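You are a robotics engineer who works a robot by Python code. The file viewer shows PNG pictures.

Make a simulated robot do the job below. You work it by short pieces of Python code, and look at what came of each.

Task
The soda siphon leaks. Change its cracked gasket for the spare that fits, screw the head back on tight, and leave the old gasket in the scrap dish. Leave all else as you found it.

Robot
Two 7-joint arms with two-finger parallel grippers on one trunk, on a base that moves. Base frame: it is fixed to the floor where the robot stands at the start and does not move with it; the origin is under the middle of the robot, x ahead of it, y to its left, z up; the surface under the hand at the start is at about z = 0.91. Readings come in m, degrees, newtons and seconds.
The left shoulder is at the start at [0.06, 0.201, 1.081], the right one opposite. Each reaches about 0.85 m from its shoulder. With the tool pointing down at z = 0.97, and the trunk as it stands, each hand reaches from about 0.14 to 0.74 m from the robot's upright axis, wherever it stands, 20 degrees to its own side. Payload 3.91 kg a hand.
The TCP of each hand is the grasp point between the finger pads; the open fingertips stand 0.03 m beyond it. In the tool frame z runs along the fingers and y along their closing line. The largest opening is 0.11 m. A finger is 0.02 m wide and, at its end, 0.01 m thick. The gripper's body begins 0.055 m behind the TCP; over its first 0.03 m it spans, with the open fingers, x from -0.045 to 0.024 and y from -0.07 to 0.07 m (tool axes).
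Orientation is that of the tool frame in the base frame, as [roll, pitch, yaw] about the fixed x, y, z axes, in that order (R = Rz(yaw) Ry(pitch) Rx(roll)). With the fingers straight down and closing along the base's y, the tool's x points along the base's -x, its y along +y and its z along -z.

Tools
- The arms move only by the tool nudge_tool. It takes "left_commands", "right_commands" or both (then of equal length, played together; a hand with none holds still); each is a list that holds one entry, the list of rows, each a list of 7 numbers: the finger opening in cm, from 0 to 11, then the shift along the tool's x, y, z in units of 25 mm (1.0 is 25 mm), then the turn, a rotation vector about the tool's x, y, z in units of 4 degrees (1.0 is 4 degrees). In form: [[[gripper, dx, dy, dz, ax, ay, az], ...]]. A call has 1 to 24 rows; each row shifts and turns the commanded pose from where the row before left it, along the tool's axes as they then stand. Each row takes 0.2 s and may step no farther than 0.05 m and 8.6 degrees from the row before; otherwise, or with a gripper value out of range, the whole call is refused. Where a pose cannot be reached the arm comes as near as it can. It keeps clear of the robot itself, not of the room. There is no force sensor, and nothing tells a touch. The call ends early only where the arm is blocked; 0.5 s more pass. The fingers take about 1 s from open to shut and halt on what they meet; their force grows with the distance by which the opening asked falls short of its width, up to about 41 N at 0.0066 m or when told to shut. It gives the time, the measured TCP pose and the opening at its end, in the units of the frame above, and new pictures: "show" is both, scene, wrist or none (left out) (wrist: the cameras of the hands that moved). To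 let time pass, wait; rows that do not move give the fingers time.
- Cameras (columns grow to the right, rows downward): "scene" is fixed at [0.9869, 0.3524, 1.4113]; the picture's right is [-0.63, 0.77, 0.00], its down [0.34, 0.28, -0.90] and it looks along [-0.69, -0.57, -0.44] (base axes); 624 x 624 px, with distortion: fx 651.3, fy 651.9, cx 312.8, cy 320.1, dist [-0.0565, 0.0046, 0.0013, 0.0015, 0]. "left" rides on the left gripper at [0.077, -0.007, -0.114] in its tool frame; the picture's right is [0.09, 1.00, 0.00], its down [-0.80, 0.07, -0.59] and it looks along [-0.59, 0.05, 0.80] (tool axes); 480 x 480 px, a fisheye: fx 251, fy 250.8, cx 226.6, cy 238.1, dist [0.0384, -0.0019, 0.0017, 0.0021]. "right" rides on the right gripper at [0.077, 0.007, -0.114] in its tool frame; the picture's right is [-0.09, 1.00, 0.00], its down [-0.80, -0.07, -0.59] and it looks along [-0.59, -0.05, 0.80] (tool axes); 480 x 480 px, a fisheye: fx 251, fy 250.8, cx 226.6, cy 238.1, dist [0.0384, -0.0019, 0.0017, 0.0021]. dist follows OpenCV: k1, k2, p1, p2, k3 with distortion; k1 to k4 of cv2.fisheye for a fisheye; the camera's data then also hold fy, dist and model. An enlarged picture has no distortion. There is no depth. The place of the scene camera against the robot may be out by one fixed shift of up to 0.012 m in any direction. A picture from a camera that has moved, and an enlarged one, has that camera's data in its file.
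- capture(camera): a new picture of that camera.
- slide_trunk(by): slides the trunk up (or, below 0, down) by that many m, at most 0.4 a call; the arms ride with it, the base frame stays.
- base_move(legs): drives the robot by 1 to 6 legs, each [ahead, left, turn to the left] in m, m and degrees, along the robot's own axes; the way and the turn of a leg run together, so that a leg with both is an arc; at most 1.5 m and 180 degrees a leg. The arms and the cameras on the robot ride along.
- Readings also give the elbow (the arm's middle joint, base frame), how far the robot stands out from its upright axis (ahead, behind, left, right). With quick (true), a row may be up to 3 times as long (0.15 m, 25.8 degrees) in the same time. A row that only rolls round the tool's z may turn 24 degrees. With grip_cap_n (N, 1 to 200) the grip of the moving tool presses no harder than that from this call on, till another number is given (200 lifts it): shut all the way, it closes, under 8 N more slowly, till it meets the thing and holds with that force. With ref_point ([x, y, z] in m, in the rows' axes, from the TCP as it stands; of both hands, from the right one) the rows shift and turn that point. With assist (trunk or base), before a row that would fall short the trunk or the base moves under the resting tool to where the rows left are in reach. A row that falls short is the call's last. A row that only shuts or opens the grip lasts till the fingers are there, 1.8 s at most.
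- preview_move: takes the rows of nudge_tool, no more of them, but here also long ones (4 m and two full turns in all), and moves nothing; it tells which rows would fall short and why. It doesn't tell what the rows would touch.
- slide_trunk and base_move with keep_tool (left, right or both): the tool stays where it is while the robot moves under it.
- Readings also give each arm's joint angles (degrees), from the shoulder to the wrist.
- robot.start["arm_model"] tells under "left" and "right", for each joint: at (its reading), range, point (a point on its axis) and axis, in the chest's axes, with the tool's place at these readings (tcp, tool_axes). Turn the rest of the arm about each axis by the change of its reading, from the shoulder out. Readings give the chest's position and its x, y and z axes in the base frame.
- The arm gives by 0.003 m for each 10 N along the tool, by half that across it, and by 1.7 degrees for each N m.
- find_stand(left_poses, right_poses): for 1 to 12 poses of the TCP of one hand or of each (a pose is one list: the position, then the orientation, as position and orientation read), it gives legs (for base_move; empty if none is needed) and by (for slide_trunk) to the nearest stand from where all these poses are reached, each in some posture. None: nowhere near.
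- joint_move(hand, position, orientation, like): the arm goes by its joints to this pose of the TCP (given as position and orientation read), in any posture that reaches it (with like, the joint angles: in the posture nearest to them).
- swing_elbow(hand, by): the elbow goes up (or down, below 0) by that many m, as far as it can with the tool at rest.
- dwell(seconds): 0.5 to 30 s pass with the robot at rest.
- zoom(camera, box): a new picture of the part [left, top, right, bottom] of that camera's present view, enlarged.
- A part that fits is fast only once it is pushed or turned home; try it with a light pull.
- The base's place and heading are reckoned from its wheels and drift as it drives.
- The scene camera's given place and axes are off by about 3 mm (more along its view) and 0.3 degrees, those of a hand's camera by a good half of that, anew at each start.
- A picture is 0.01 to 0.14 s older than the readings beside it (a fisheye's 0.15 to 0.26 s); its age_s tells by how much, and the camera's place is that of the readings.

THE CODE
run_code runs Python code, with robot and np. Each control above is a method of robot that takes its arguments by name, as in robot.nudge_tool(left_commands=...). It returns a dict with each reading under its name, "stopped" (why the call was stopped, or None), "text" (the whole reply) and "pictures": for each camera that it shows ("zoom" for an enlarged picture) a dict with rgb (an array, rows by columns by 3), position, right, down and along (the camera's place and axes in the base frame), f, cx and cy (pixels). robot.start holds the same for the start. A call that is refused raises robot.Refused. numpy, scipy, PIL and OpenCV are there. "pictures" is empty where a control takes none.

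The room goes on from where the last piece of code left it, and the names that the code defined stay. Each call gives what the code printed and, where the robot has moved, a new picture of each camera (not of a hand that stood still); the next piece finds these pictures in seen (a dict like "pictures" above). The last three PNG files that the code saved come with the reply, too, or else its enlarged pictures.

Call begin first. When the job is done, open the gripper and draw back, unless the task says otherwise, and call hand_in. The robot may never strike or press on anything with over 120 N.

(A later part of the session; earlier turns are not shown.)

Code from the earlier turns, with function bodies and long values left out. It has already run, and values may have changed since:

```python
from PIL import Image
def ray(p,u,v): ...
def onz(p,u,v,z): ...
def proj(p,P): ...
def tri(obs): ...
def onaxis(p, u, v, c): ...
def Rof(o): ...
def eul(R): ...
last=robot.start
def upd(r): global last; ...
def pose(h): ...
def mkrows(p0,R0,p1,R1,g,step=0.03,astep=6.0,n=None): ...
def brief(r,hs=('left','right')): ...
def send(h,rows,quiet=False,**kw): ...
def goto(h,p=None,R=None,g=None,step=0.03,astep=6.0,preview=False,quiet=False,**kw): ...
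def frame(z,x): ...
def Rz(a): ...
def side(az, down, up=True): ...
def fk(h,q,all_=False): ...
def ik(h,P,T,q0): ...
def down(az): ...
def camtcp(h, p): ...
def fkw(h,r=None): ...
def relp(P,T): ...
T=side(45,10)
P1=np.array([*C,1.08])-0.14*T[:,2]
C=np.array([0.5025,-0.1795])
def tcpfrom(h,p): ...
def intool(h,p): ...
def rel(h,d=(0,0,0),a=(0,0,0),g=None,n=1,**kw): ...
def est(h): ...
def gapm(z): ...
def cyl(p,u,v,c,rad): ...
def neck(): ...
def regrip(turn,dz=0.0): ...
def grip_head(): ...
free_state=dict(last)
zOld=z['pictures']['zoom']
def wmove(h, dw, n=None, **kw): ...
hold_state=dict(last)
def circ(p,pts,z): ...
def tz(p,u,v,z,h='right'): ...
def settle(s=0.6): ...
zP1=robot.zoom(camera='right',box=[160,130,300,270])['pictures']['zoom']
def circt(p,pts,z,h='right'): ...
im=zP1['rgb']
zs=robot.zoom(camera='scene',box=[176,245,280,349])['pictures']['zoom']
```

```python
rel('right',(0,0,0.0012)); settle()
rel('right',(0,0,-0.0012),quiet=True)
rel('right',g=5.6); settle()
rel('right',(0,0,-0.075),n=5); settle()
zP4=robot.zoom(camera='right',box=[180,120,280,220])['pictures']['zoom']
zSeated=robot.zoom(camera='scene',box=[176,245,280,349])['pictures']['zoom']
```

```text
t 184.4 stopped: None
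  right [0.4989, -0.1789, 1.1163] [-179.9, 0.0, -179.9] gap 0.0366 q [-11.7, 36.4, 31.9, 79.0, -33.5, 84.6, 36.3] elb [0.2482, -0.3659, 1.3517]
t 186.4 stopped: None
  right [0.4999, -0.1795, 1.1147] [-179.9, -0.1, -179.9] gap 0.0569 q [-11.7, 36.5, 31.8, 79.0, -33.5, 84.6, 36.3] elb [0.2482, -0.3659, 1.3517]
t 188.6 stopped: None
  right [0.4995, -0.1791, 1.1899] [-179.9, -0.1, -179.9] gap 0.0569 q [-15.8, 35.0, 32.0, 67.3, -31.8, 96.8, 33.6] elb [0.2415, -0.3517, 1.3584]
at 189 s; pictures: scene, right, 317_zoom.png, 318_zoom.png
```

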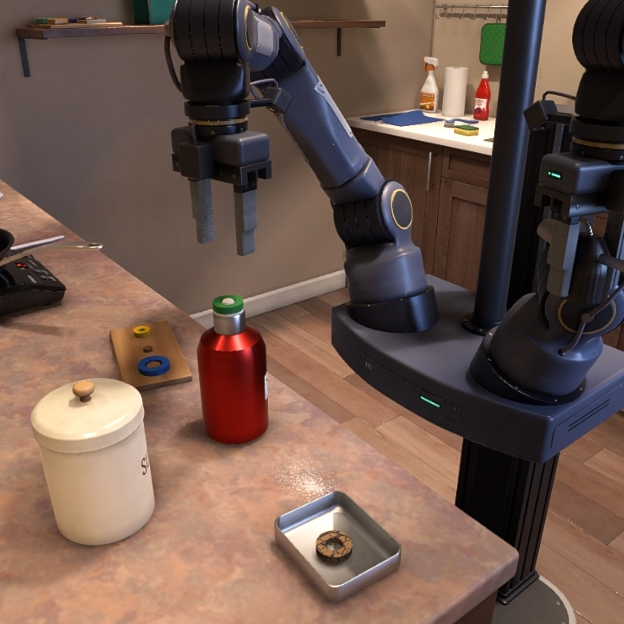

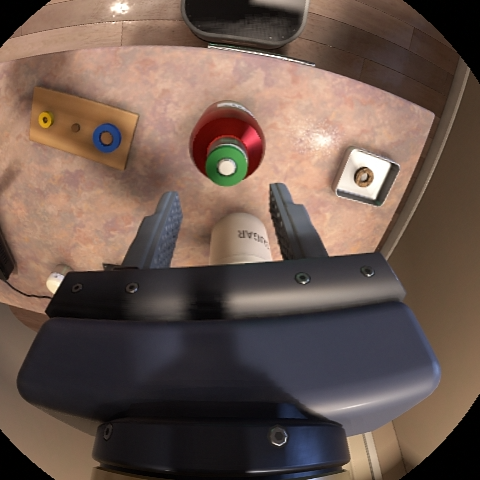

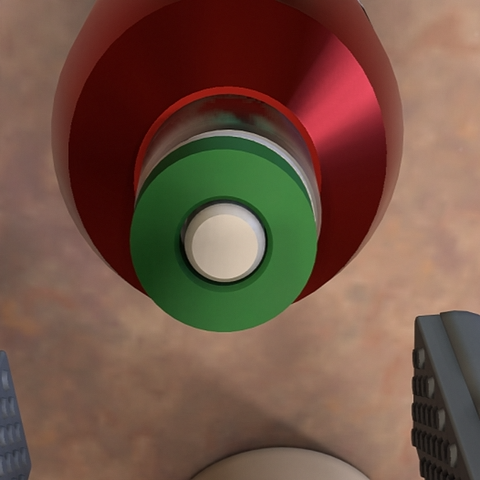

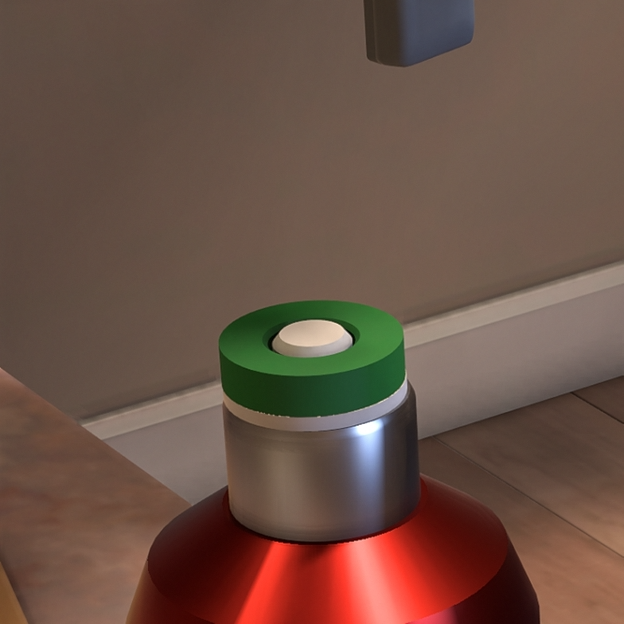

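```python
goto('right',[0.40,-0.32,1.21],down(180),g=11,grip_cap_n=200)
goto('right',P1,T)
goto('right',np.array([*C,0.985])-0.14*T[:,2],T)
goto('right',np.array([*C,0.975])-0.06*T[:,2],T,step=0.02); settle()
p=est('right')
print(hold_state['right_position'],hold_state['right_orientation'],fkw('right',hold_state)[0])
```

```text
t 190.9 stopped: None
  right [0.4005, -0.3182, 1.2094] [179.9, -0.1, -179.9] gap 0.11 q [5.3, 9.9, 31.9, 86.5, -23.2, 94.2, 14.8] elb [0.099, -0.3969, 1.3909]
t 197.6 stopped: None
  right [0.4038, -0.2752, 1.1061] [179.0, -80.1, 45.7] gap 0.11 q [32.3, 6.6, 13.4, 135.0, 85.3, 57.3, 31.7] elb [0.0696, -0.4057, 1.3901]
t 198.8 stopped: None
  right [0.4064, -0.2772, 1.0086] [179.6, -79.9, 45.5] gap 0.11 q [37.9, 27.9, 12.5, 135.0, 89.1, 56.2, 7.6] elb [0.1489, -0.4862, 1.3281]
t 200.4 stopped: None
  right [0.4588, -0.2184, 0.9874] [180.0, -79.8, 44.9] gap 0.11 q [27.2, 39.6, 17.2, 131.0, 108.5, 49.5, -5.0] elb [0.2158, -0.4889, 1.292]
right cam [ 0.4603 -0.22    0.9864] [-179.8854  -79.83     44.6499] fk [ 0.4592 -0.2191  0.9862] [179.6923 -79.8178  45.066 ] read [ 0.4588 -0.2184  0.9875]
[0.4976, -0.1816, 0.9755] [-179.0, -79.6, 44.1] [ 0.498  -0.1808  0.9765]
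at 201 s; pictures: scene, right
```

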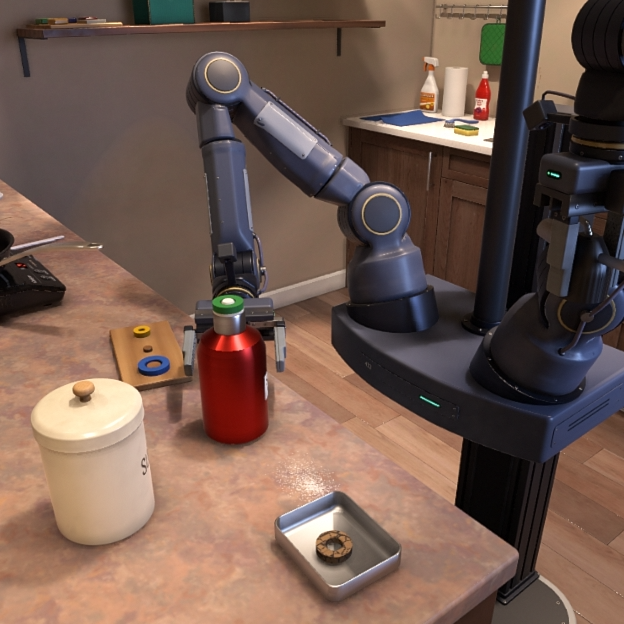

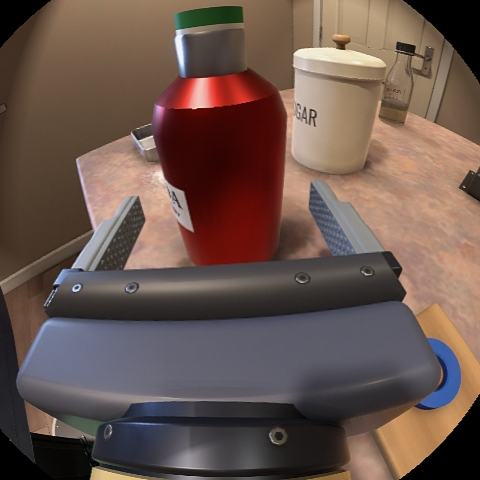

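```python
def wgoto(h,P,n=None,**kw):
    return wmove(h,np.array(P)-(fkw(h)[0]+pose(h)[0])/2,n=n,**kw)
wgoto('right',[0.498,-0.1812,0.979],n=4); settle()
rel('right',g=9.6); settle()
p=est('right')
Image.fromarray(p['rgb']).save('b.png')
```

```text
t 202.2 stopped: None
  right [0.5011, -0.1835, 0.9779] [179.8, -79.8, 45.0] gap 0.11 q [20.0, 45.9, 18.9, 124.9, 117.4, 46.5, -8.8] elb [0.2604, -0.4731, 1.2746]
t 203.5 stopped: None
  right [0.5011, -0.1836, 0.9782] [-180.0, -79.7, 44.7] gap 0.0958 q [20.0, 45.9, 18.9, 124.9, 117.4, 46.4, -8.7] elb [0.2562, -0.4741, 1.272]
right cam [ 0.5015 -0.1842  0.9778] [179.3589 -79.7957  45.3701] fk [ 0.4995 -0.1835  0.9782] [179.9351 -79.705   44.8677] read [ 0.5011 -0.1836  0.9781]
at 204 s; pictures: scene, right, b.png
```

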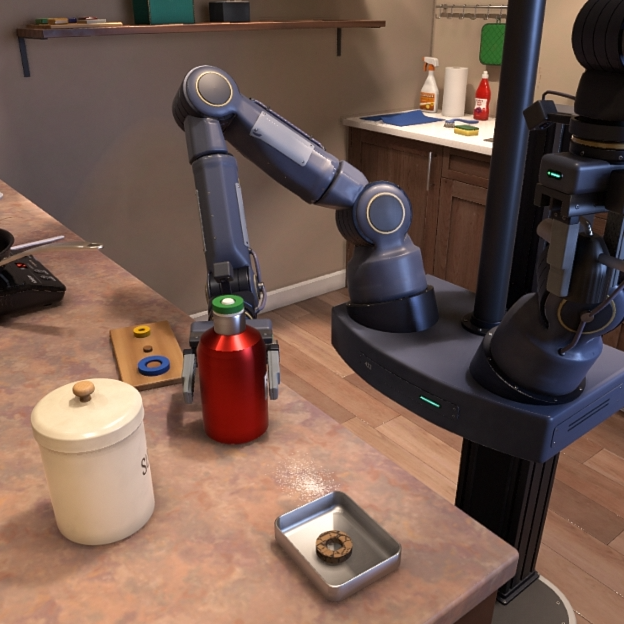

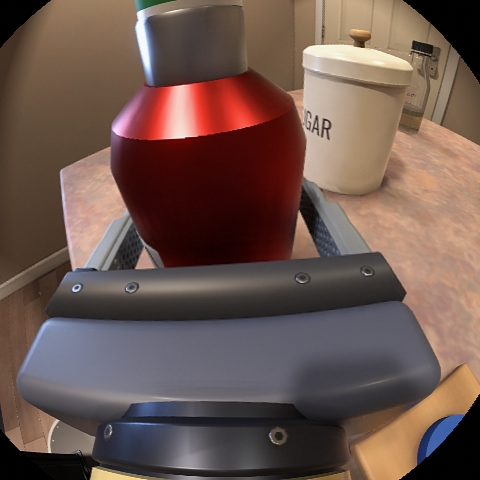

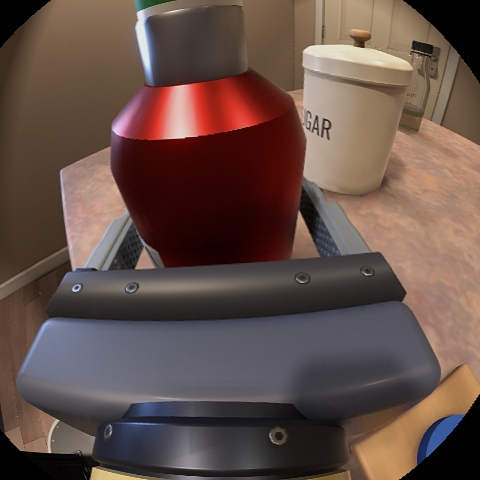

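```python
rel('right',(0,-0.003,0),n=2); settle()
rel('right',g=0); settle()
brief(last,('right',))
wgoto('left',[0.5015,-0.179,1.195]); settle()
wgoto('left',[0.5015,-0.179,1.146],n=4); settle()
p=est('left')
zs=robot.zoom(camera='scene',box=[176,250,280,354])['pictures']['zoom']
Image.fromarray(zOld['rgb']).save('ref.png')
Image.fromarray(zs['rgb']).save('now.png')
print(free_state['left_position'],free_state['left_orientation'])
```

```text
t 204.7 stopped: None
  right [0.4976, -0.1823, 0.9793] [179.8, -79.8, 44.9] gap 0.0958 q [19.8, 45.8, 18.9, 125.4, 118.1, 46.6, -9.3] elb [0.2577, -0.4696, 1.2761]
t 206.5 stopped: None
  right [0.4973, -0.1821, 0.9782] [-179.9, -80.2, 44.9] gap 0.085 q [20.0, 46.2, 18.9, 125.3, 117.7, 47.0, -9.4] elb [0.261, -0.472, 1.2689]
t 207.1 stopped: None
  right [0.4973, -0.1821, 0.9782] [-179.6, -80.0, 44.6] gap 0.085 q [20.0, 46.2, 18.9, 125.2, 117.6, 47.0, -9.3] elb [0.261, -0.472, 1.2689]
t 210.9 stopped: None
  left [0.5018, -0.1801, 1.1982] [179.8, 0.1, -118.6] gap 0.0514 q [-50.2, 39.7, -22.9, 59.1, -2.9, 94.1, 104.1] elb [0.2706, 0.0323, 1.3789]
t 212.7 stopped: None
  left [0.5022, -0.1811, 1.1464] [179.9, 0.1, -118.6] gap 0.0514 q [-49.8, 39.9, -22.9, 68.2, -2.9, 84.7, 104.2] elb [0.275, 0.0306, 1.3817]
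left cam [ 0.5033 -0.1817  1.147 ] [ 179.891    -0.025  -118.5223] fk [ 0.5016 -0.1804  1.1465] [ 179.9142    0.1418 -118.6378] read [ 0.5021 -0.181   1.1465]
[0.502, -0.1791, 1.115] [179.9, 0.4, -118.7]
at 213 s; pictures: scene, right, left, ref.png, now.png
```

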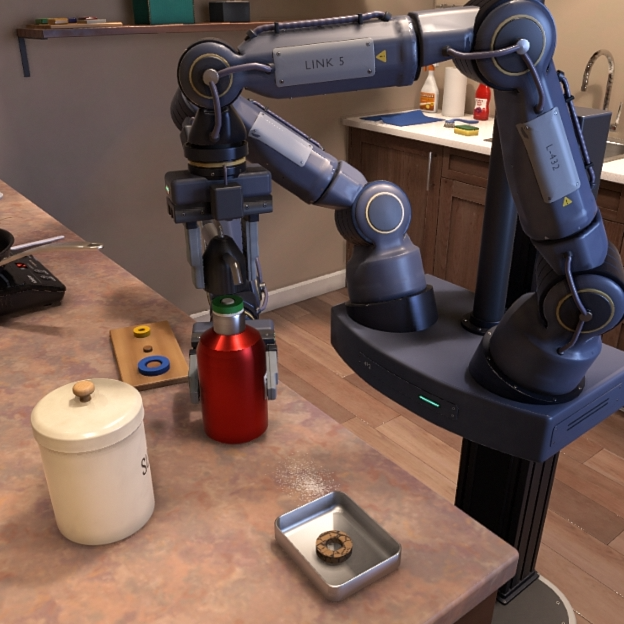

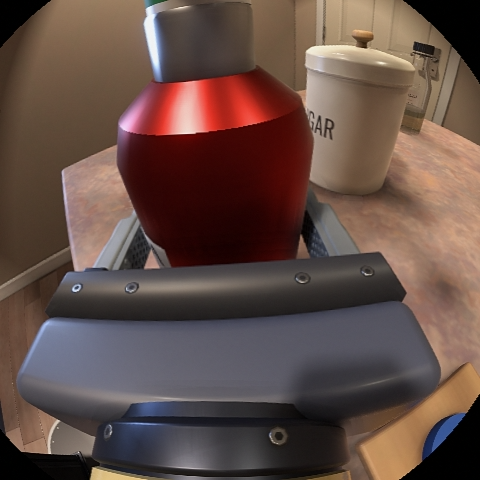

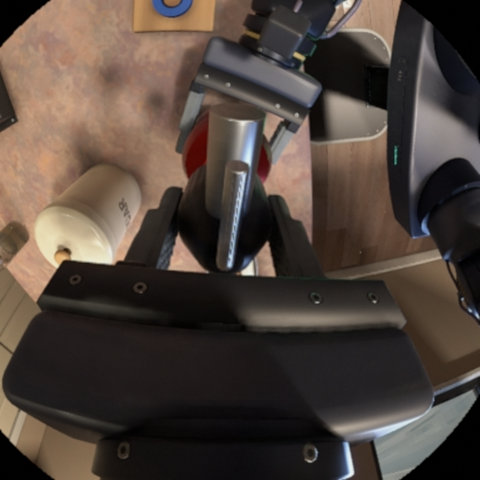

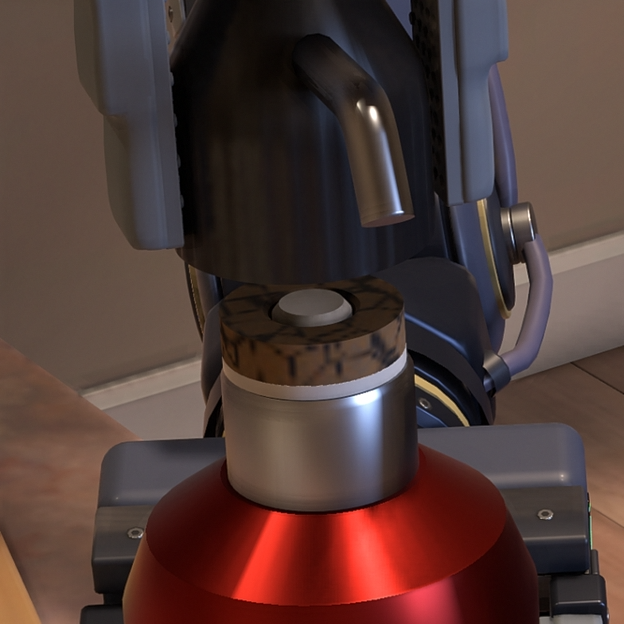

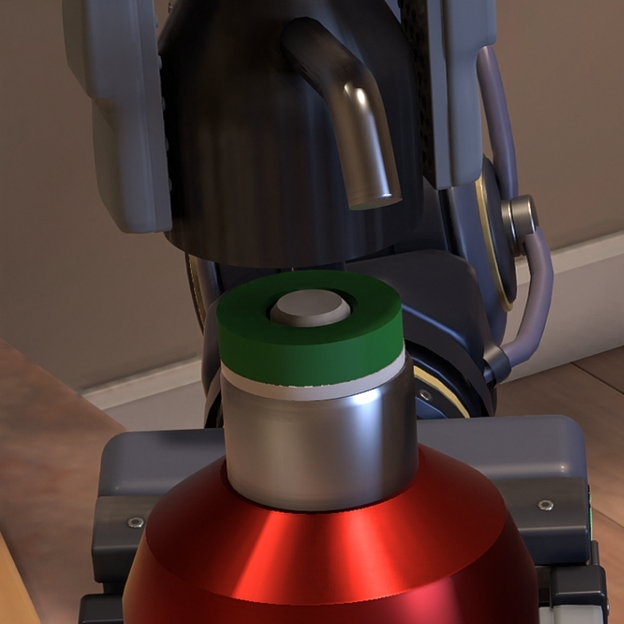

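```python
wmove('left',[-0.0017,0.0025,-0.0025],n=2); settle()
p=est('left')
zs=robot.zoom(camera='scene',box=[176,250,280,354])['pictures']['zoom']
wmove('left',[0,0,-0.014],n=4); settle()
p=est('left')
zs2=robot.zoom(camera='scene',box=[176,250,280,354])['pictures']['zoom']
```

```text
t 214.1 stopped: None
  left [0.5001, -0.1802, 1.1439] [179.8, 0.1, -118.6] gap 0.0514 q [-49.9, 39.5, -22.9, 69.3, -3.0, 84.0, 104.3] elb [0.2697, 0.0306, 1.3835]
left cam [ 0.5015 -0.1794  1.1454] [ 179.8278    0.0691 -118.4894] fk [ 0.4998 -0.1786  1.1437] [ 179.9035    0.121  -118.6085] read [ 0.5001 -0.1804  1.1439]
t 215.7 stopped: None
  left [0.5019, -0.1801, 1.1299] [179.8, 0.2, -118.6] gap 0.0514 q [-49.7, 39.8, -22.9, 71.4, -3.0, 81.6, 104.3] elb [0.2735, 0.0327, 1.3826]
left cam [ 0.5014 -0.1798  1.1303] [ 179.9146   -0.0396 -118.584 ] fk [ 0.5    -0.1783  1.1297] [ 179.8897    0.181  -118.5969] read [ 0.502  -0.1801  1.1302]
at 216 s; pictures: scene, left, 348_zoom.png, 352_zoom.png
```

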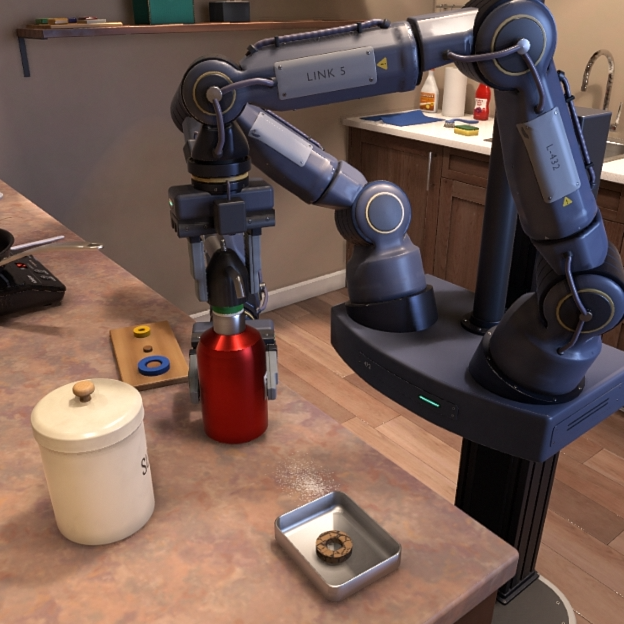

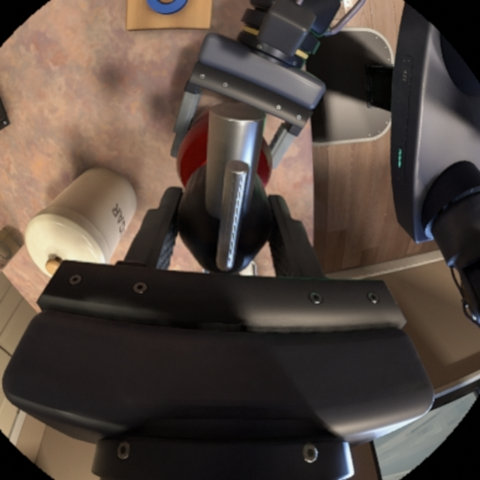

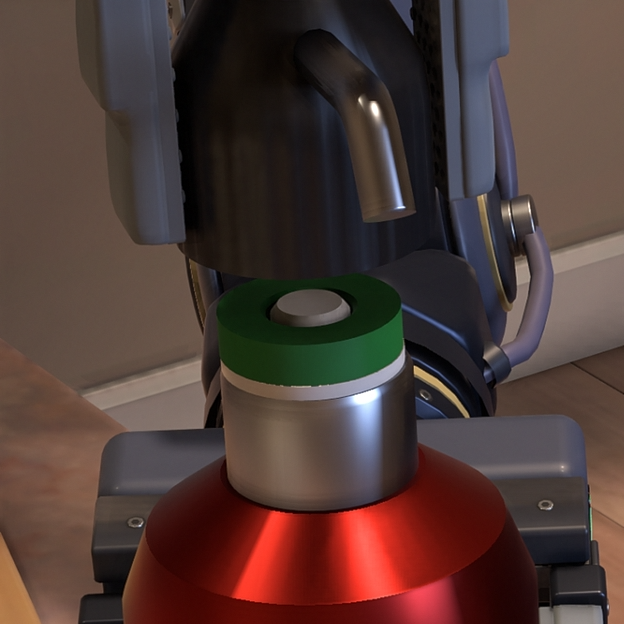

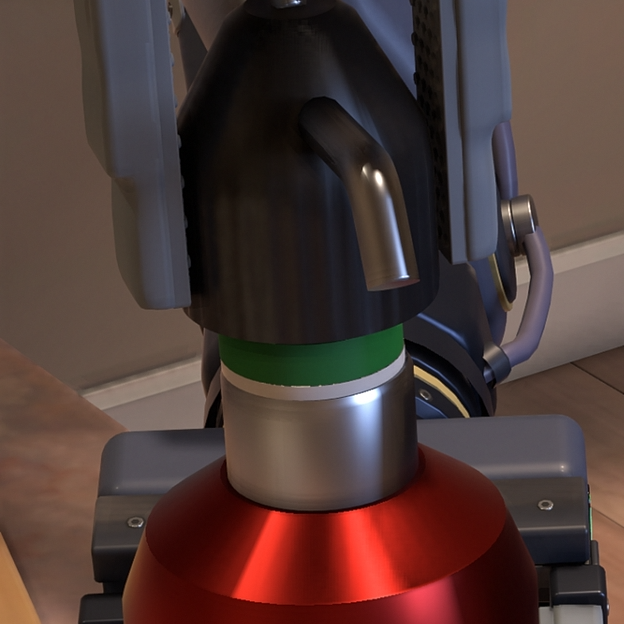

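```python
st=dict(last); st['left_joint angles']=[-50.3,39.7,-24.0,69.1,-2.5,84.1,103.6]; print(fkw('left',st)[0])
wmove('left',[0.0004,0.0006,-0.006],n=4); settle()
zs2=robot.zoom(camera='scene',box=[176,250,280,354])['pictures']['zoom']
wmove('left',[0,0,-0.006],n=4); settle()
zs2=robot.zoom(camera='scene',box=[176,250,280,354])['pictures']['zoom']
z=neck()
```

```text
[ 0.5016 -0.1774  1.1441]
t 217.3 stopped: None
  left [0.5005, -0.1775, 1.1237] [179.9, 0.1, -118.6] gap 0.0514 q [-49.6, 39.8, -22.9, 72.3, -3.0, 80.6, 104.2] elb [0.2735, 0.0327, 1.3826]
t 219.0 stopped: None
  left [0.5011, -0.1793, 1.1182] [179.9, 0.1, -118.6] gap 0.0514 q [-49.5, 40.1, -22.9, 73.1, -2.9, 79.6, 104.3] elb [0.2742, 0.0317, 1.3815]
edge rows [122, 93, 91, 98, 110]
at 220 s; pictures: scene, left, 356_zoom.png, 359_zoom.png, 360_zoom.png
```

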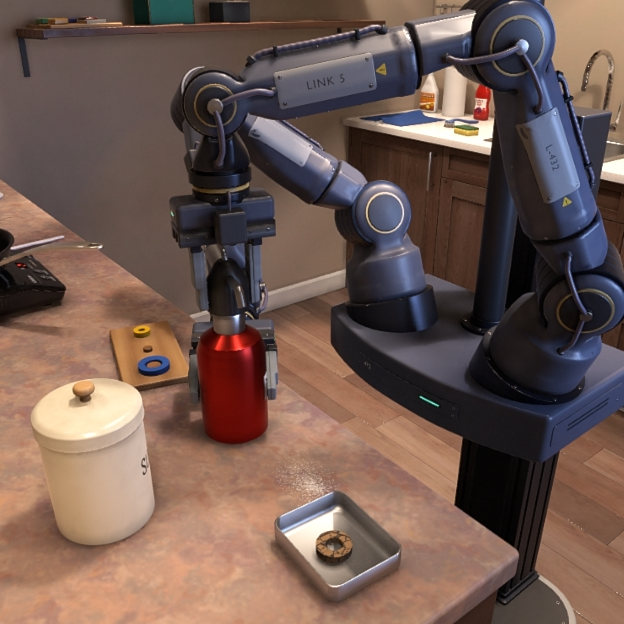

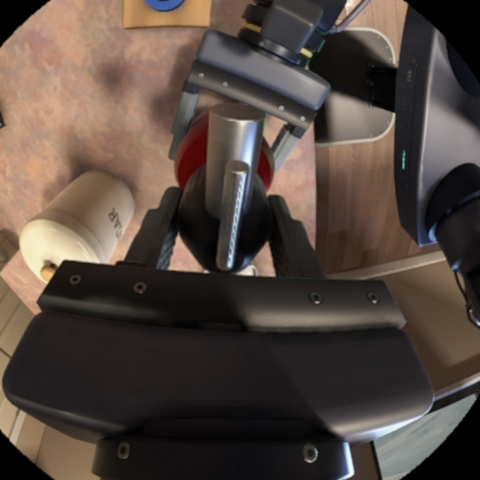

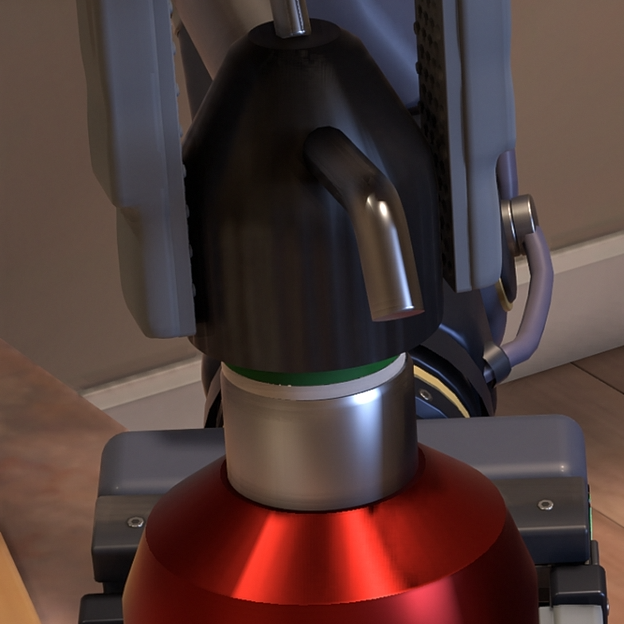

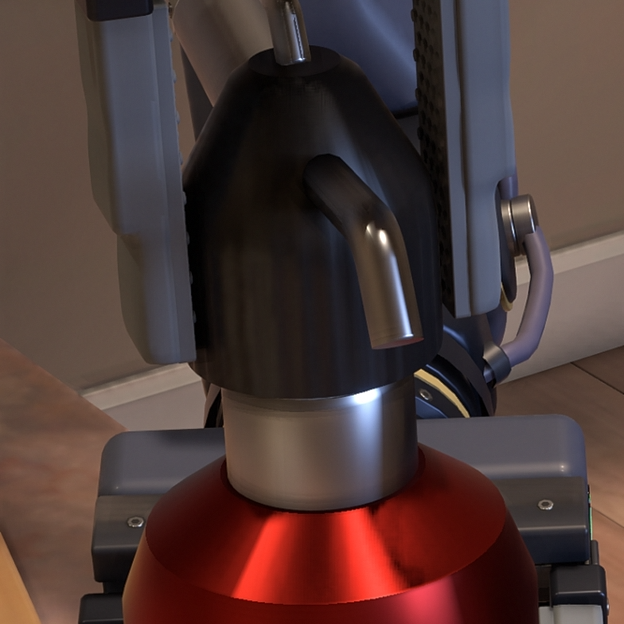

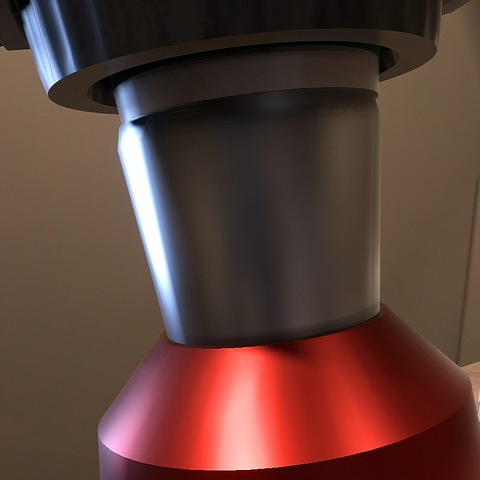

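```python
wmove('left',[0.0003,-0.0002,-0.004],n=4); settle()
z=neck()
wmove('left',[0,0,-0.0035],n=4); settle()
z=neck(); brief(last)
```

```text
t 220.7 stopped: None
  left [0.5021, -0.1791, 1.1121] [179.9, 0.1, -118.6] gap 0.0514 q [-49.3, 40.2, -22.9, 73.8, -2.9, 78.7, 104.1] elb [0.2761, 0.0278, 1.3798]
edge rows [124, 122, 120, 118, 116]
t 222.4 stopped: None
  left [0.5011, -0.1785, 1.1119] [179.9, 0.0, -118.6] gap 0.0514 q [-49.1, 40.3, -22.8, 73.9, -2.8, 78.5, 104.0] elb [0.2736, 0.0307, 1.38]
edge rows [136, 134, 132, 129, 128]
t 223.0 stopped: None
  left [0.5012, -0.1785, 1.1119] [179.9, 0.0, -118.6] gap 0.0514 q [-49.1, 40.3, -22.8, 73.8, -2.8, 78.5, 104.0] elb [0.2736, 0.0307, 1.38]
  right [0.4971, -0.1827, 0.9782] [-178.9, -80.0, 43.7] gap 0.085 q [20.0, 46.2, 18.8, 125.5, 118.0, 47.0, -9.6] elb [0.2593, -0.4732, 1.2741]
at 223 s; pictures: scene, left, 364_zoom.png, 367_zoom.png
```

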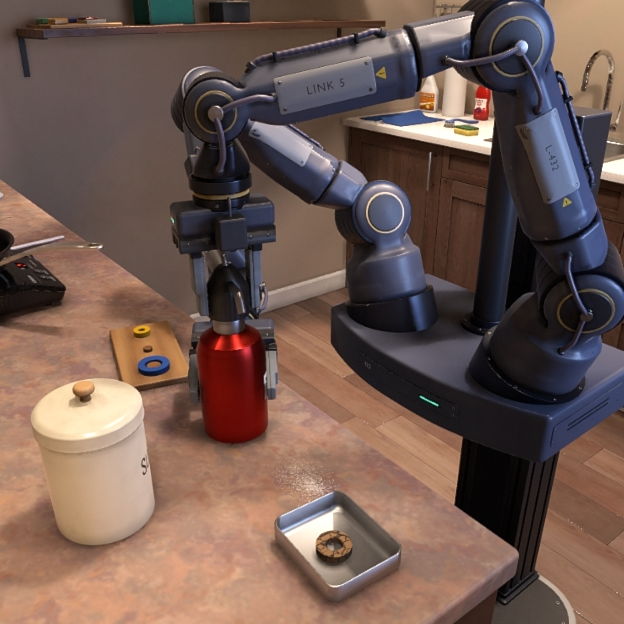

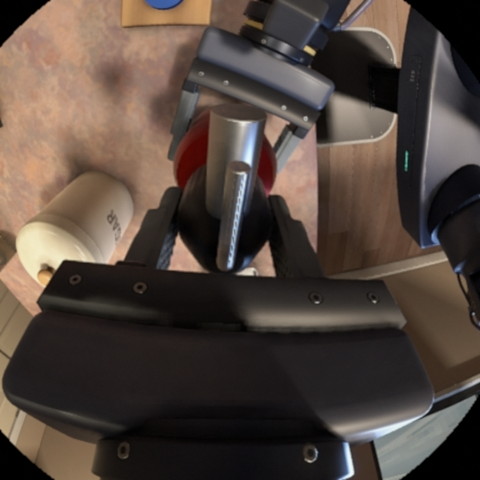

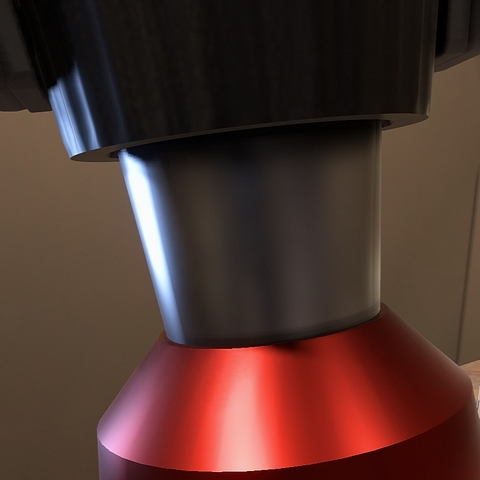

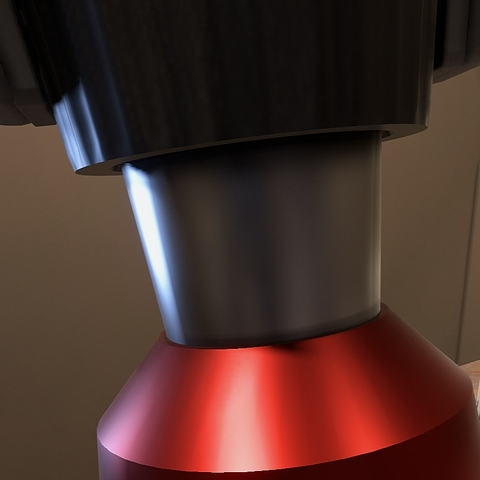

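```python
for i in range(3):
    rel('left',(0,0,0.0005),a=(0,0,60),n=6); settle(0.5)
    z=neck()
brief(last)
```

```text
t 224.6 stopped: None
  left [0.5022, -0.1799, 1.1112] [180.0, 0.0, -178.4] gap 0.0514 q [-41.3, 38.8, -9.3, 73.9, -11.0, 79.0, 50.0] elb [0.3, 0.0504, 1.3792]
edge rows [143, 141, 138, 136, 134]
t 226.6 stopped: None
  left [0.5028, -0.1802, 1.1093] [-180.0, 0.0, 121.6] gap 0.0514 q [-33.6, 38.8, 3.7, 73.8, -18.6, 80.4, -4.7] elb [0.32, 0.0673, 1.371]
edge rows [150, 147, 145, 143, 141]
t 228.7 stopped: None
  left [0.5009, -0.1806, 1.1096] [179.9, 0.0, 61.4] gap 0.0514 q [-26.2, 39.5, 16.2, 74.2, -25.8, 82.1, -59.9] elb [0.3369, 0.0853, 1.3584]
edge rows [157, 154, 152, 149, 147]
t 229.2 stopped: None
  left [0.5009, -0.1806, 1.1096] [-180.0, -0.1, 61.2] gap 0.0514 q [-26.2, 39.4, 16.2, 74.2, -25.8, 82.0, -59.9] elb [0.3369, 0.0853, 1.3584]
  right [0.4971, -0.1823, 0.9781] [179.9, -79.7, 44.9] gap 0.085 q [19.7, 46.1, 18.8, 125.5, 118.2, 46.8, -9.8] elb [0.2592, -0.4705, 1.2762]
at 229 s; pictures: scene, left, 371_zoom.png, 374_zoom.png, 377_zoom.png
```

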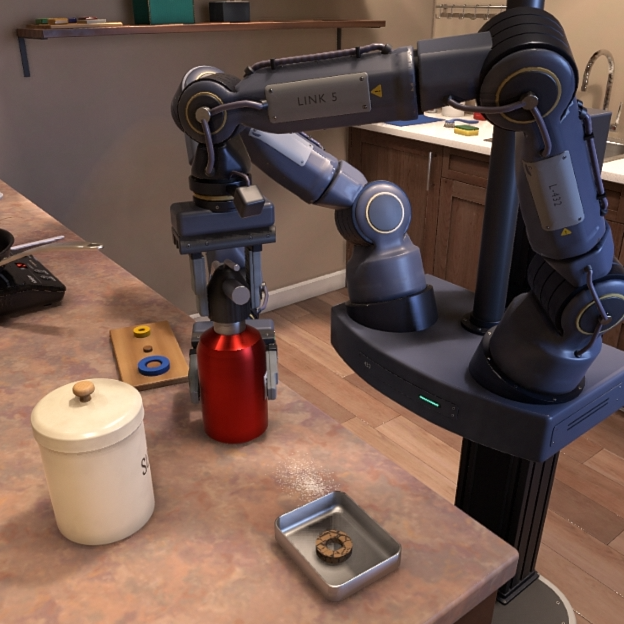

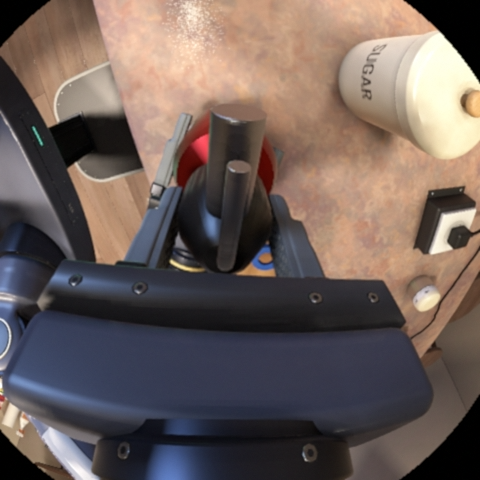

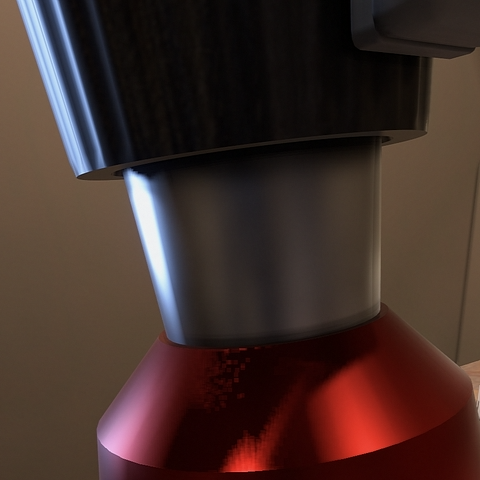

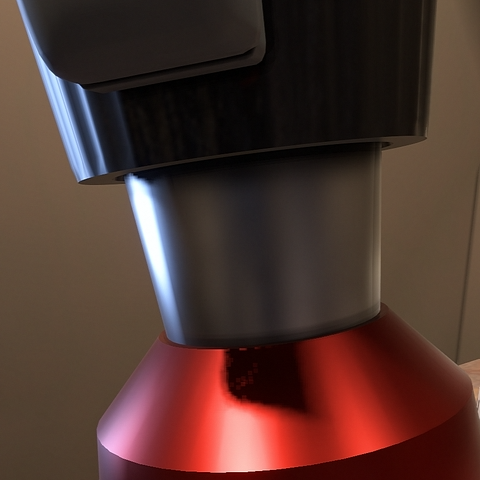

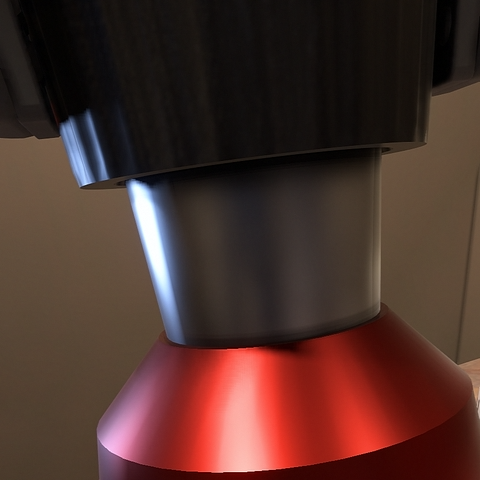

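```python
rel('left',(0,0,-0.0025),quiet=True)
def cycle(ztcp,steps=(60,60,60)):
    rel('left',g=9.0,quiet=True); rel('left',g=9.0,quiet=True)
    rel('left',(0,0,-0.095),n=4,quiet=True)
    rel('left',a=(0,0,-180),n=10,quiet=True)
    rel('left',(0,0,0.045),n=2,quiet=True); settle(0.5)
    P=(fkw('left')[0]+pose('left')[0])/2
    print('above',P,last['left_orientation'],last['left_joint angles'])
    tgt=np.array([0.5017,-0.1785,ztcp]); d=tgt-P
    assert np.linalg.norm(d[:2])<0.005 and 0.04<-d[2]<0.06,d
    wmove('left',[0.6*d[0],0.6*d[1],d[2]],n=4,quiet=True)
    rel('left',g=6.5,quiet=True); rel('left',g=0,quiet=True); rel('left',g=0)
    for a in steps:
        rel('left',(0,0,0.0017*a/180),a=(0,0,a),n=max(1,int(np.ceil(a/10)))); 
    settle(0.5); z=neck(); brief(last,('right',))
cycle(1.110)
```

```text
above [ 0.5018 -0.1776  1.1609] [179.8, 0.0, -118.5] [-47.7, 38.7, -18.9, 66.4, -5.3, 87.3, 105.8]
t 239.3 stopped: None
  left [0.5023, -0.1785, 1.1096] [179.8, 0.0, -118.5] gap 0.0514 q [-46.8, 39.9, -18.9, 73.8, -5.2, 78.6, 105.9] elb [0.2796, 0.0356, 1.3749]
t 240.9 stopped: None
  left [0.5028, -0.1783, 1.1103] [179.8, -0.1, -178.4] gap 0.0514 q [-39.1, 38.9, -5.7, 74.0, -13.2, 79.3, 51.5] elb [0.3037, 0.0565, 1.3742]
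t 242.5 stopped: None
  left [0.502, -0.1791, 1.109] [179.9, 0.0, 121.4] gap 0.0514 q [-31.6, 38.7, 7.0, 74.4, -20.6, 80.3, -3.5] elb [0.3228, 0.0763, 1.367]
t 244.0 stopped: None
  left [0.5017, -0.179, 1.1085] [180.0, 0.0, 61.6] gap 0.0514 q [-24.3, 39.7, 19.2, 74.6, -27.5, 82.2, -58.6] elb [0.3412, 0.0903, 1.3578]
edge rows [175, 173, 170, 168, 166]
t 244.5 stopped: None
  right [0.4973, -0.1824, 0.9781] [180.0, -79.8, 45.1] gap 0.085 q [19.8, 46.1, 18.8, 125.6, 118.2, 46.9, -9.9] elb [0.2583, -0.4728, 1.2726]
at 244 s; pictures: scene, 394_zoom.png
```

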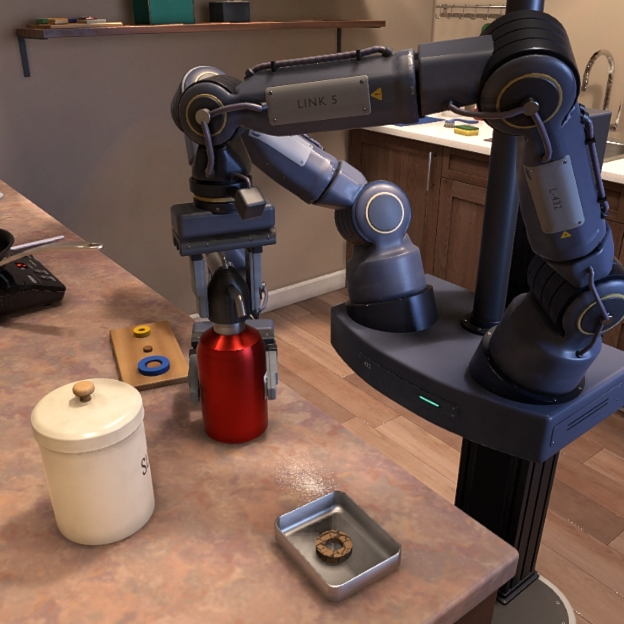

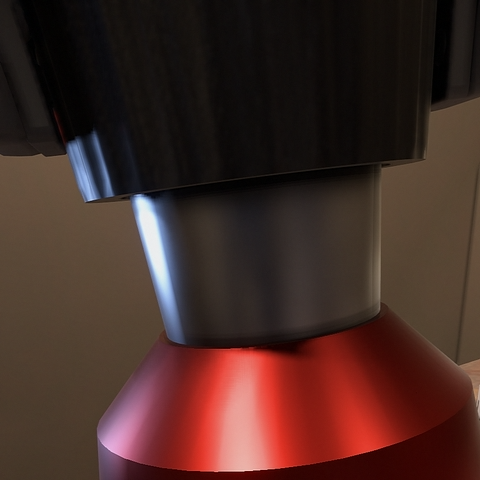

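```python
cycle(1.1083)
cycle(1.1066)
```

```text
above [ 0.5015 -0.1782  1.1577] [179.9, 0.1, -118.6] [-46.3, 38.5, -16.2, 66.9, -6.9, 86.7, 106.9]
t 254.0 stopped: None
  left [0.5008, -0.1782, 1.1102] [-180.0, 0.0, -118.6] gap 0.0515 q [-45.4, 39.4, -16.3, 74.3, -6.8, 78.1, 107.0] elb [0.2857, 0.0402, 1.3792]
t 255.6 stopped: None
  left [0.5009, -0.1785, 1.1096] [-179.9, -0.1, -178.6] gap 0.0515 q [-37.6, 38.6, -3.3, 74.3, -14.5, 79.1, 52.3] elb [0.3052, 0.0611, 1.3748]
t 257.1 stopped: None
  left [0.5021, -0.1798, 1.1085] [-179.9, -0.1, 121.4] gap 0.0515 q [-30.1, 38.9, 9.3, 74.3, -21.7, 80.7, -2.8] elb [0.3285, 0.0761, 1.3638]
t 258.6 stopped: None
  left [0.5019, -0.18, 1.108] [-179.7, -0.1, 61.2] gap 0.0515 q [-23.1, 40.3, 21.3, 74.1, -28.7, 83.1, -58.2] elb [0.3476, 0.0913, 1.352]
edge rows [205, 202, 199, 197, 194]
t 259.1 stopped: None
  right [0.4973, -0.1825, 0.9781] [-179.3, -79.9, 44.2] gap 0.085 q [19.9, 46.1, 18.8, 125.5, 118.0, 46.9, -9.7] elb [0.2569, -0.4716, 1.2726]
above [ 0.5015 -0.1784  1.1578] [179.8, -0.1, -118.7] [-44.1, 38.1, -12.3, 67.0, -9.0, 86.9, 108.1]
t 268.9 stopped: None
  left [0.5013, -0.1785, 1.1057] [179.5, 0.0, -118.6] gap 0.0515 q [-43.1, 39.4, -12.6, 74.4, -9.0, 78.3, 108.4] elb [0.2929, 0.0447, 1.3766]
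t 270.7 stopped: None
  left [0.5025, -0.1787, 1.1044] [179.7, -0.1, -178.7] gap 0.0515 q [-35.6, 38.8, 0.0, 74.6, -16.6, 79.2, 53.7] elb [0.3125, 0.063, 1.3704]
t 272.2 stopped: None
  left [0.5029, -0.1791, 1.1039] [179.9, -0.2, 121.6] gap 0.0515 q [-28.3, 39.3, 12.2, 74.6, -23.8, 80.7, -1.1] elb [0.3336, 0.0794, 1.3619]
t 273.8 stopped: None
  left [0.5019, -0.1797, 1.1045] [-180.0, 0.0, 61.3] gap 0.0515 q [-20.4, 41.0, 25.7, 74.7, -31.5, 83.3, -56.4] elb [0.3548, 0.0979, 1.3469]
edge rows [222, 219, 216, 214, 211]
t 274.3 stopped: None
  right [0.4973, -0.1825, 0.9774] [-178.4, -79.9, 43.2] gap 0.085 q [19.9, 46.0, 18.9, 125.5, 118.0, 46.9, -9.4] elb [0.2592, -0.4722, 1.27]
at 274 s; pictures: scene, left, 410_zoom.png, 425_zoom.png
```

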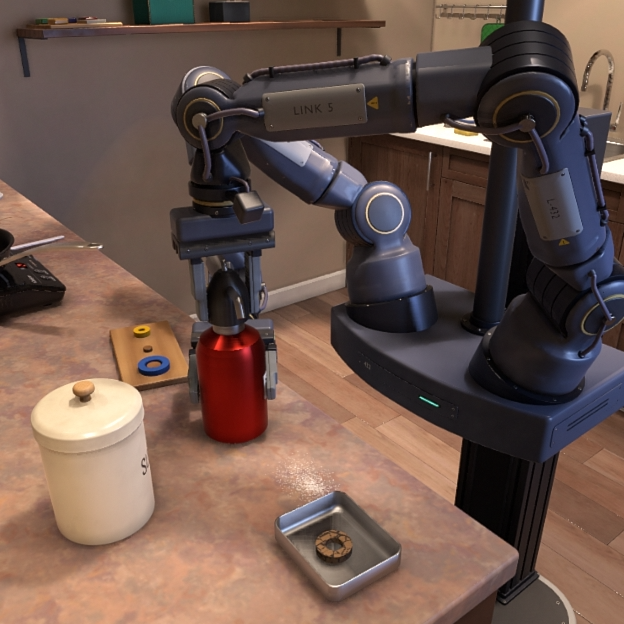

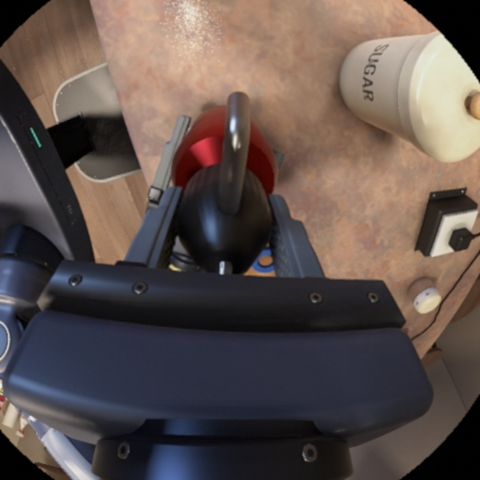

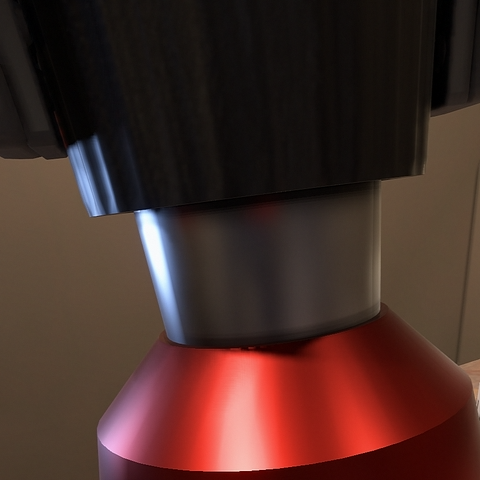

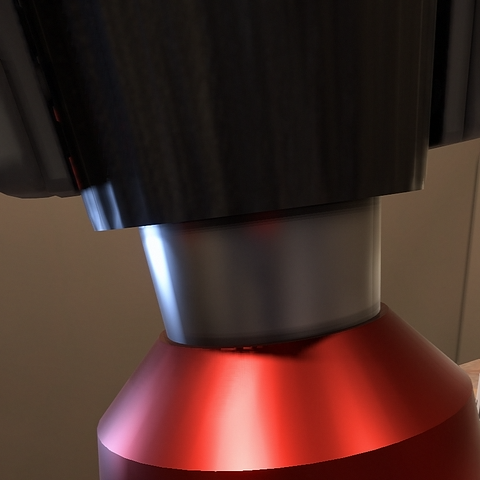

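```python
cycle(1.1049)
```

```text
above [ 0.499  -0.1784  1.1552] [179.9, 0.1, -118.2] [-42.3, 37.7, -8.8, 67.8, -11.0, 86.6, 110.0]
t 283.7 stopped: None
  left [0.5033, -0.1775, 1.1058] [179.8, 0.0, -118.2] gap 0.0515 q [-40.9, 39.1, -9.2, 74.5, -11.0, 78.3, 110.0] elb [0.3017, 0.0532, 1.3755]
t 285.3 stopped: None
  left [0.5034, -0.1794, 1.1047] [179.9, -0.2, -178.6] gap 0.0515 q [-33.4, 39.1, 3.3, 74.3, -18.3, 79.5, 54.8] elb [0.3179, 0.0676, 1.3671]
t 286.8 stopped: None
  left [0.5021, -0.1787, 1.1033] [-179.7, -0.2, 121.3] gap 0.0515 q [-26.3, 39.9, 15.3, 74.3, -25.2, 81.2, -0.5] elb [0.342, 0.0834, 1.3577]
t 288.3 stopped: None
  left [0.501, -0.18, 1.103] [-179.7, 0.2, 61.4] gap 0.0515 q [-18.7, 41.8, 28.6, 74.6, -33.1, 83.9, -55.3] elb [0.3619, 0.0988, 1.3435]
edge rows [238, 235, 232, 229, 227]
t 288.8 stopped: None
  right [0.4974, -0.1821, 0.9774] [-179.1, -79.8, 43.9] gap 0.085 q [19.8, 46.1, 18.9, 125.5, 118.2, 46.9, -9.6] elb [0.2581, -0.4707, 1.2732]
at 289 s; pictures: scene, 441_zoom.png
```

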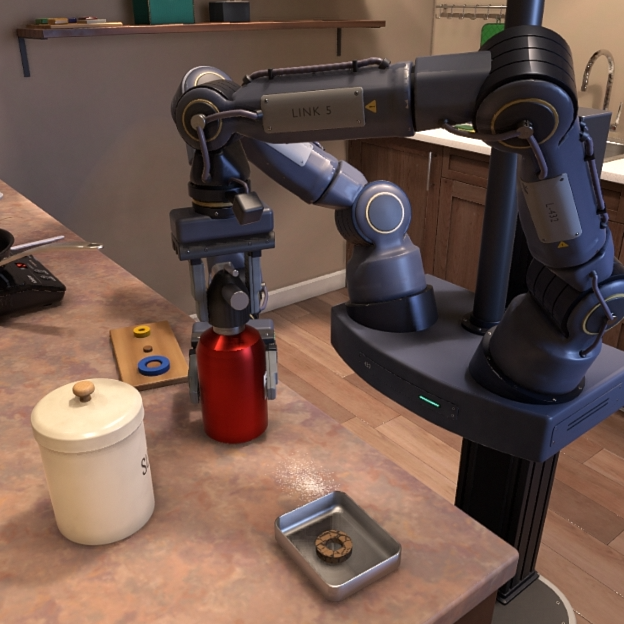

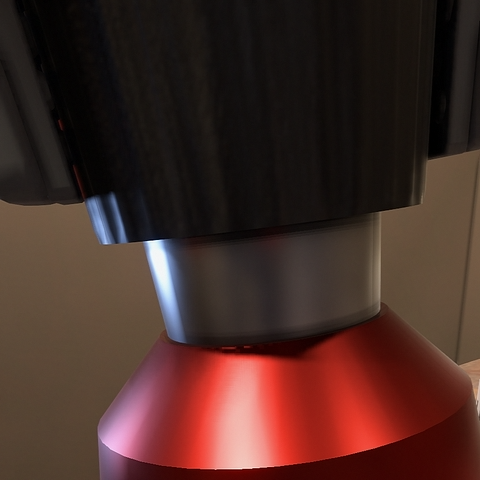

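```python
cycle(1.1035,steps=(60,))
yaw_cmd=last['left_orientation'][2]
def heading_r():
    R=fkw('right')[1]; return np.degrees(np.arctan2(-R[0,1],R[1,1]))
def tstep(a):
    global yaw_cmd
    rel('left',(0,0,0.0017*a/180),a=(0,0,a),n=max(1,int(np.ceil(a/5))),quiet=True); settle(0.5)
    yaw_cmd-=a
    y=eul(fkw('left')[1])[2]
    z=robot.zoom(camera='right',box=[110,0,290,130])['pictures']['zoom']
    print('cmd',round((yaw_cmd+180)%360-180,1),'yaw',round(y,1),last['left_orientation'],'lag',round((y-yaw_cmd+180)%360-180,1),'gapL',last['left_finger_gap'],'R head',round(heading_r(),2),'edge',[int(x) for x in gapm(z)],last['stopped'])
for a in (20,20,20,15,15): tstep(a)
zs=robot.zoom(camera='scene',box=[160,250,330,420])['pictures']['zoom']
```

```text
above [ 0.5031 -0.1771  1.1535] [179.9, 0.0, -118.4] [-40.4, 37.9, -6.3, 67.5, -12.5, 86.7, 110.4]
t 298.8 stopped: None
  left [0.5007, -0.1803, 1.1037] [179.8, -0.1, -118.4] gap 0.0517 q [-39.5, 39.0, -6.7, 74.8, -12.5, 78.1, 111.1] elb [0.3022, 0.0543, 1.3739]
t 300.4 stopped: None
  left [0.5009, -0.1806, 1.1032] [179.8, -0.2, -178.5] gap 0.0517 q [-31.2, 39.3, 7.2, 74.5, -20.7, 80.0, 56.7] elb [0.326, 0.0713, 1.3663]
edge rows [244, 241, 239, 235, 232]
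t 300.9 stopped: None
  right [0.4972, -0.1823, 0.9773] [-178.9, -80.1, 43.7] gap 0.085 q [20.0, 46.2, 18.9, 125.4, 117.9, 47.1, -9.6] elb [0.2607, -0.4725, 1.2721]
cmd 161.5 yaw 161.6 [179.7, -0.2, 161.5] lag 0.1 gapL 0.0517 R head -135.29 edge [246, 243, 168, 237, 164] None
cmd 141.5 yaw 141.4 [179.9, -0.4, 141.3] lag -0.1 gapL 0.0517 R head -135.29 edge [248, 245, 242, 239, 166] None
cmd 121.5 yaw 121.6 [-179.9, -0.3, 121.5] lag 0.1 gapL 0.0517 R head -135.27 edge [177, 247, 244, 241, 238] None
cmd 106.5 yaw 106.4 [-179.9, -0.3, 106.5] lag -0.1 gapL 0.0517 R head -135.29 edge [251, 248, 245, 242, 239] None
cmd 91.5 yaw 91.7 [-179.9, -0.2, 91.7] lag 0.2 gapL 0.0517 R head -135.31 edge [252, 249, 246, 243, 240] None
at 309 s; pictures: scene, left, 467_zoom.png, 470_zoom.png, 471_zoom.png
```

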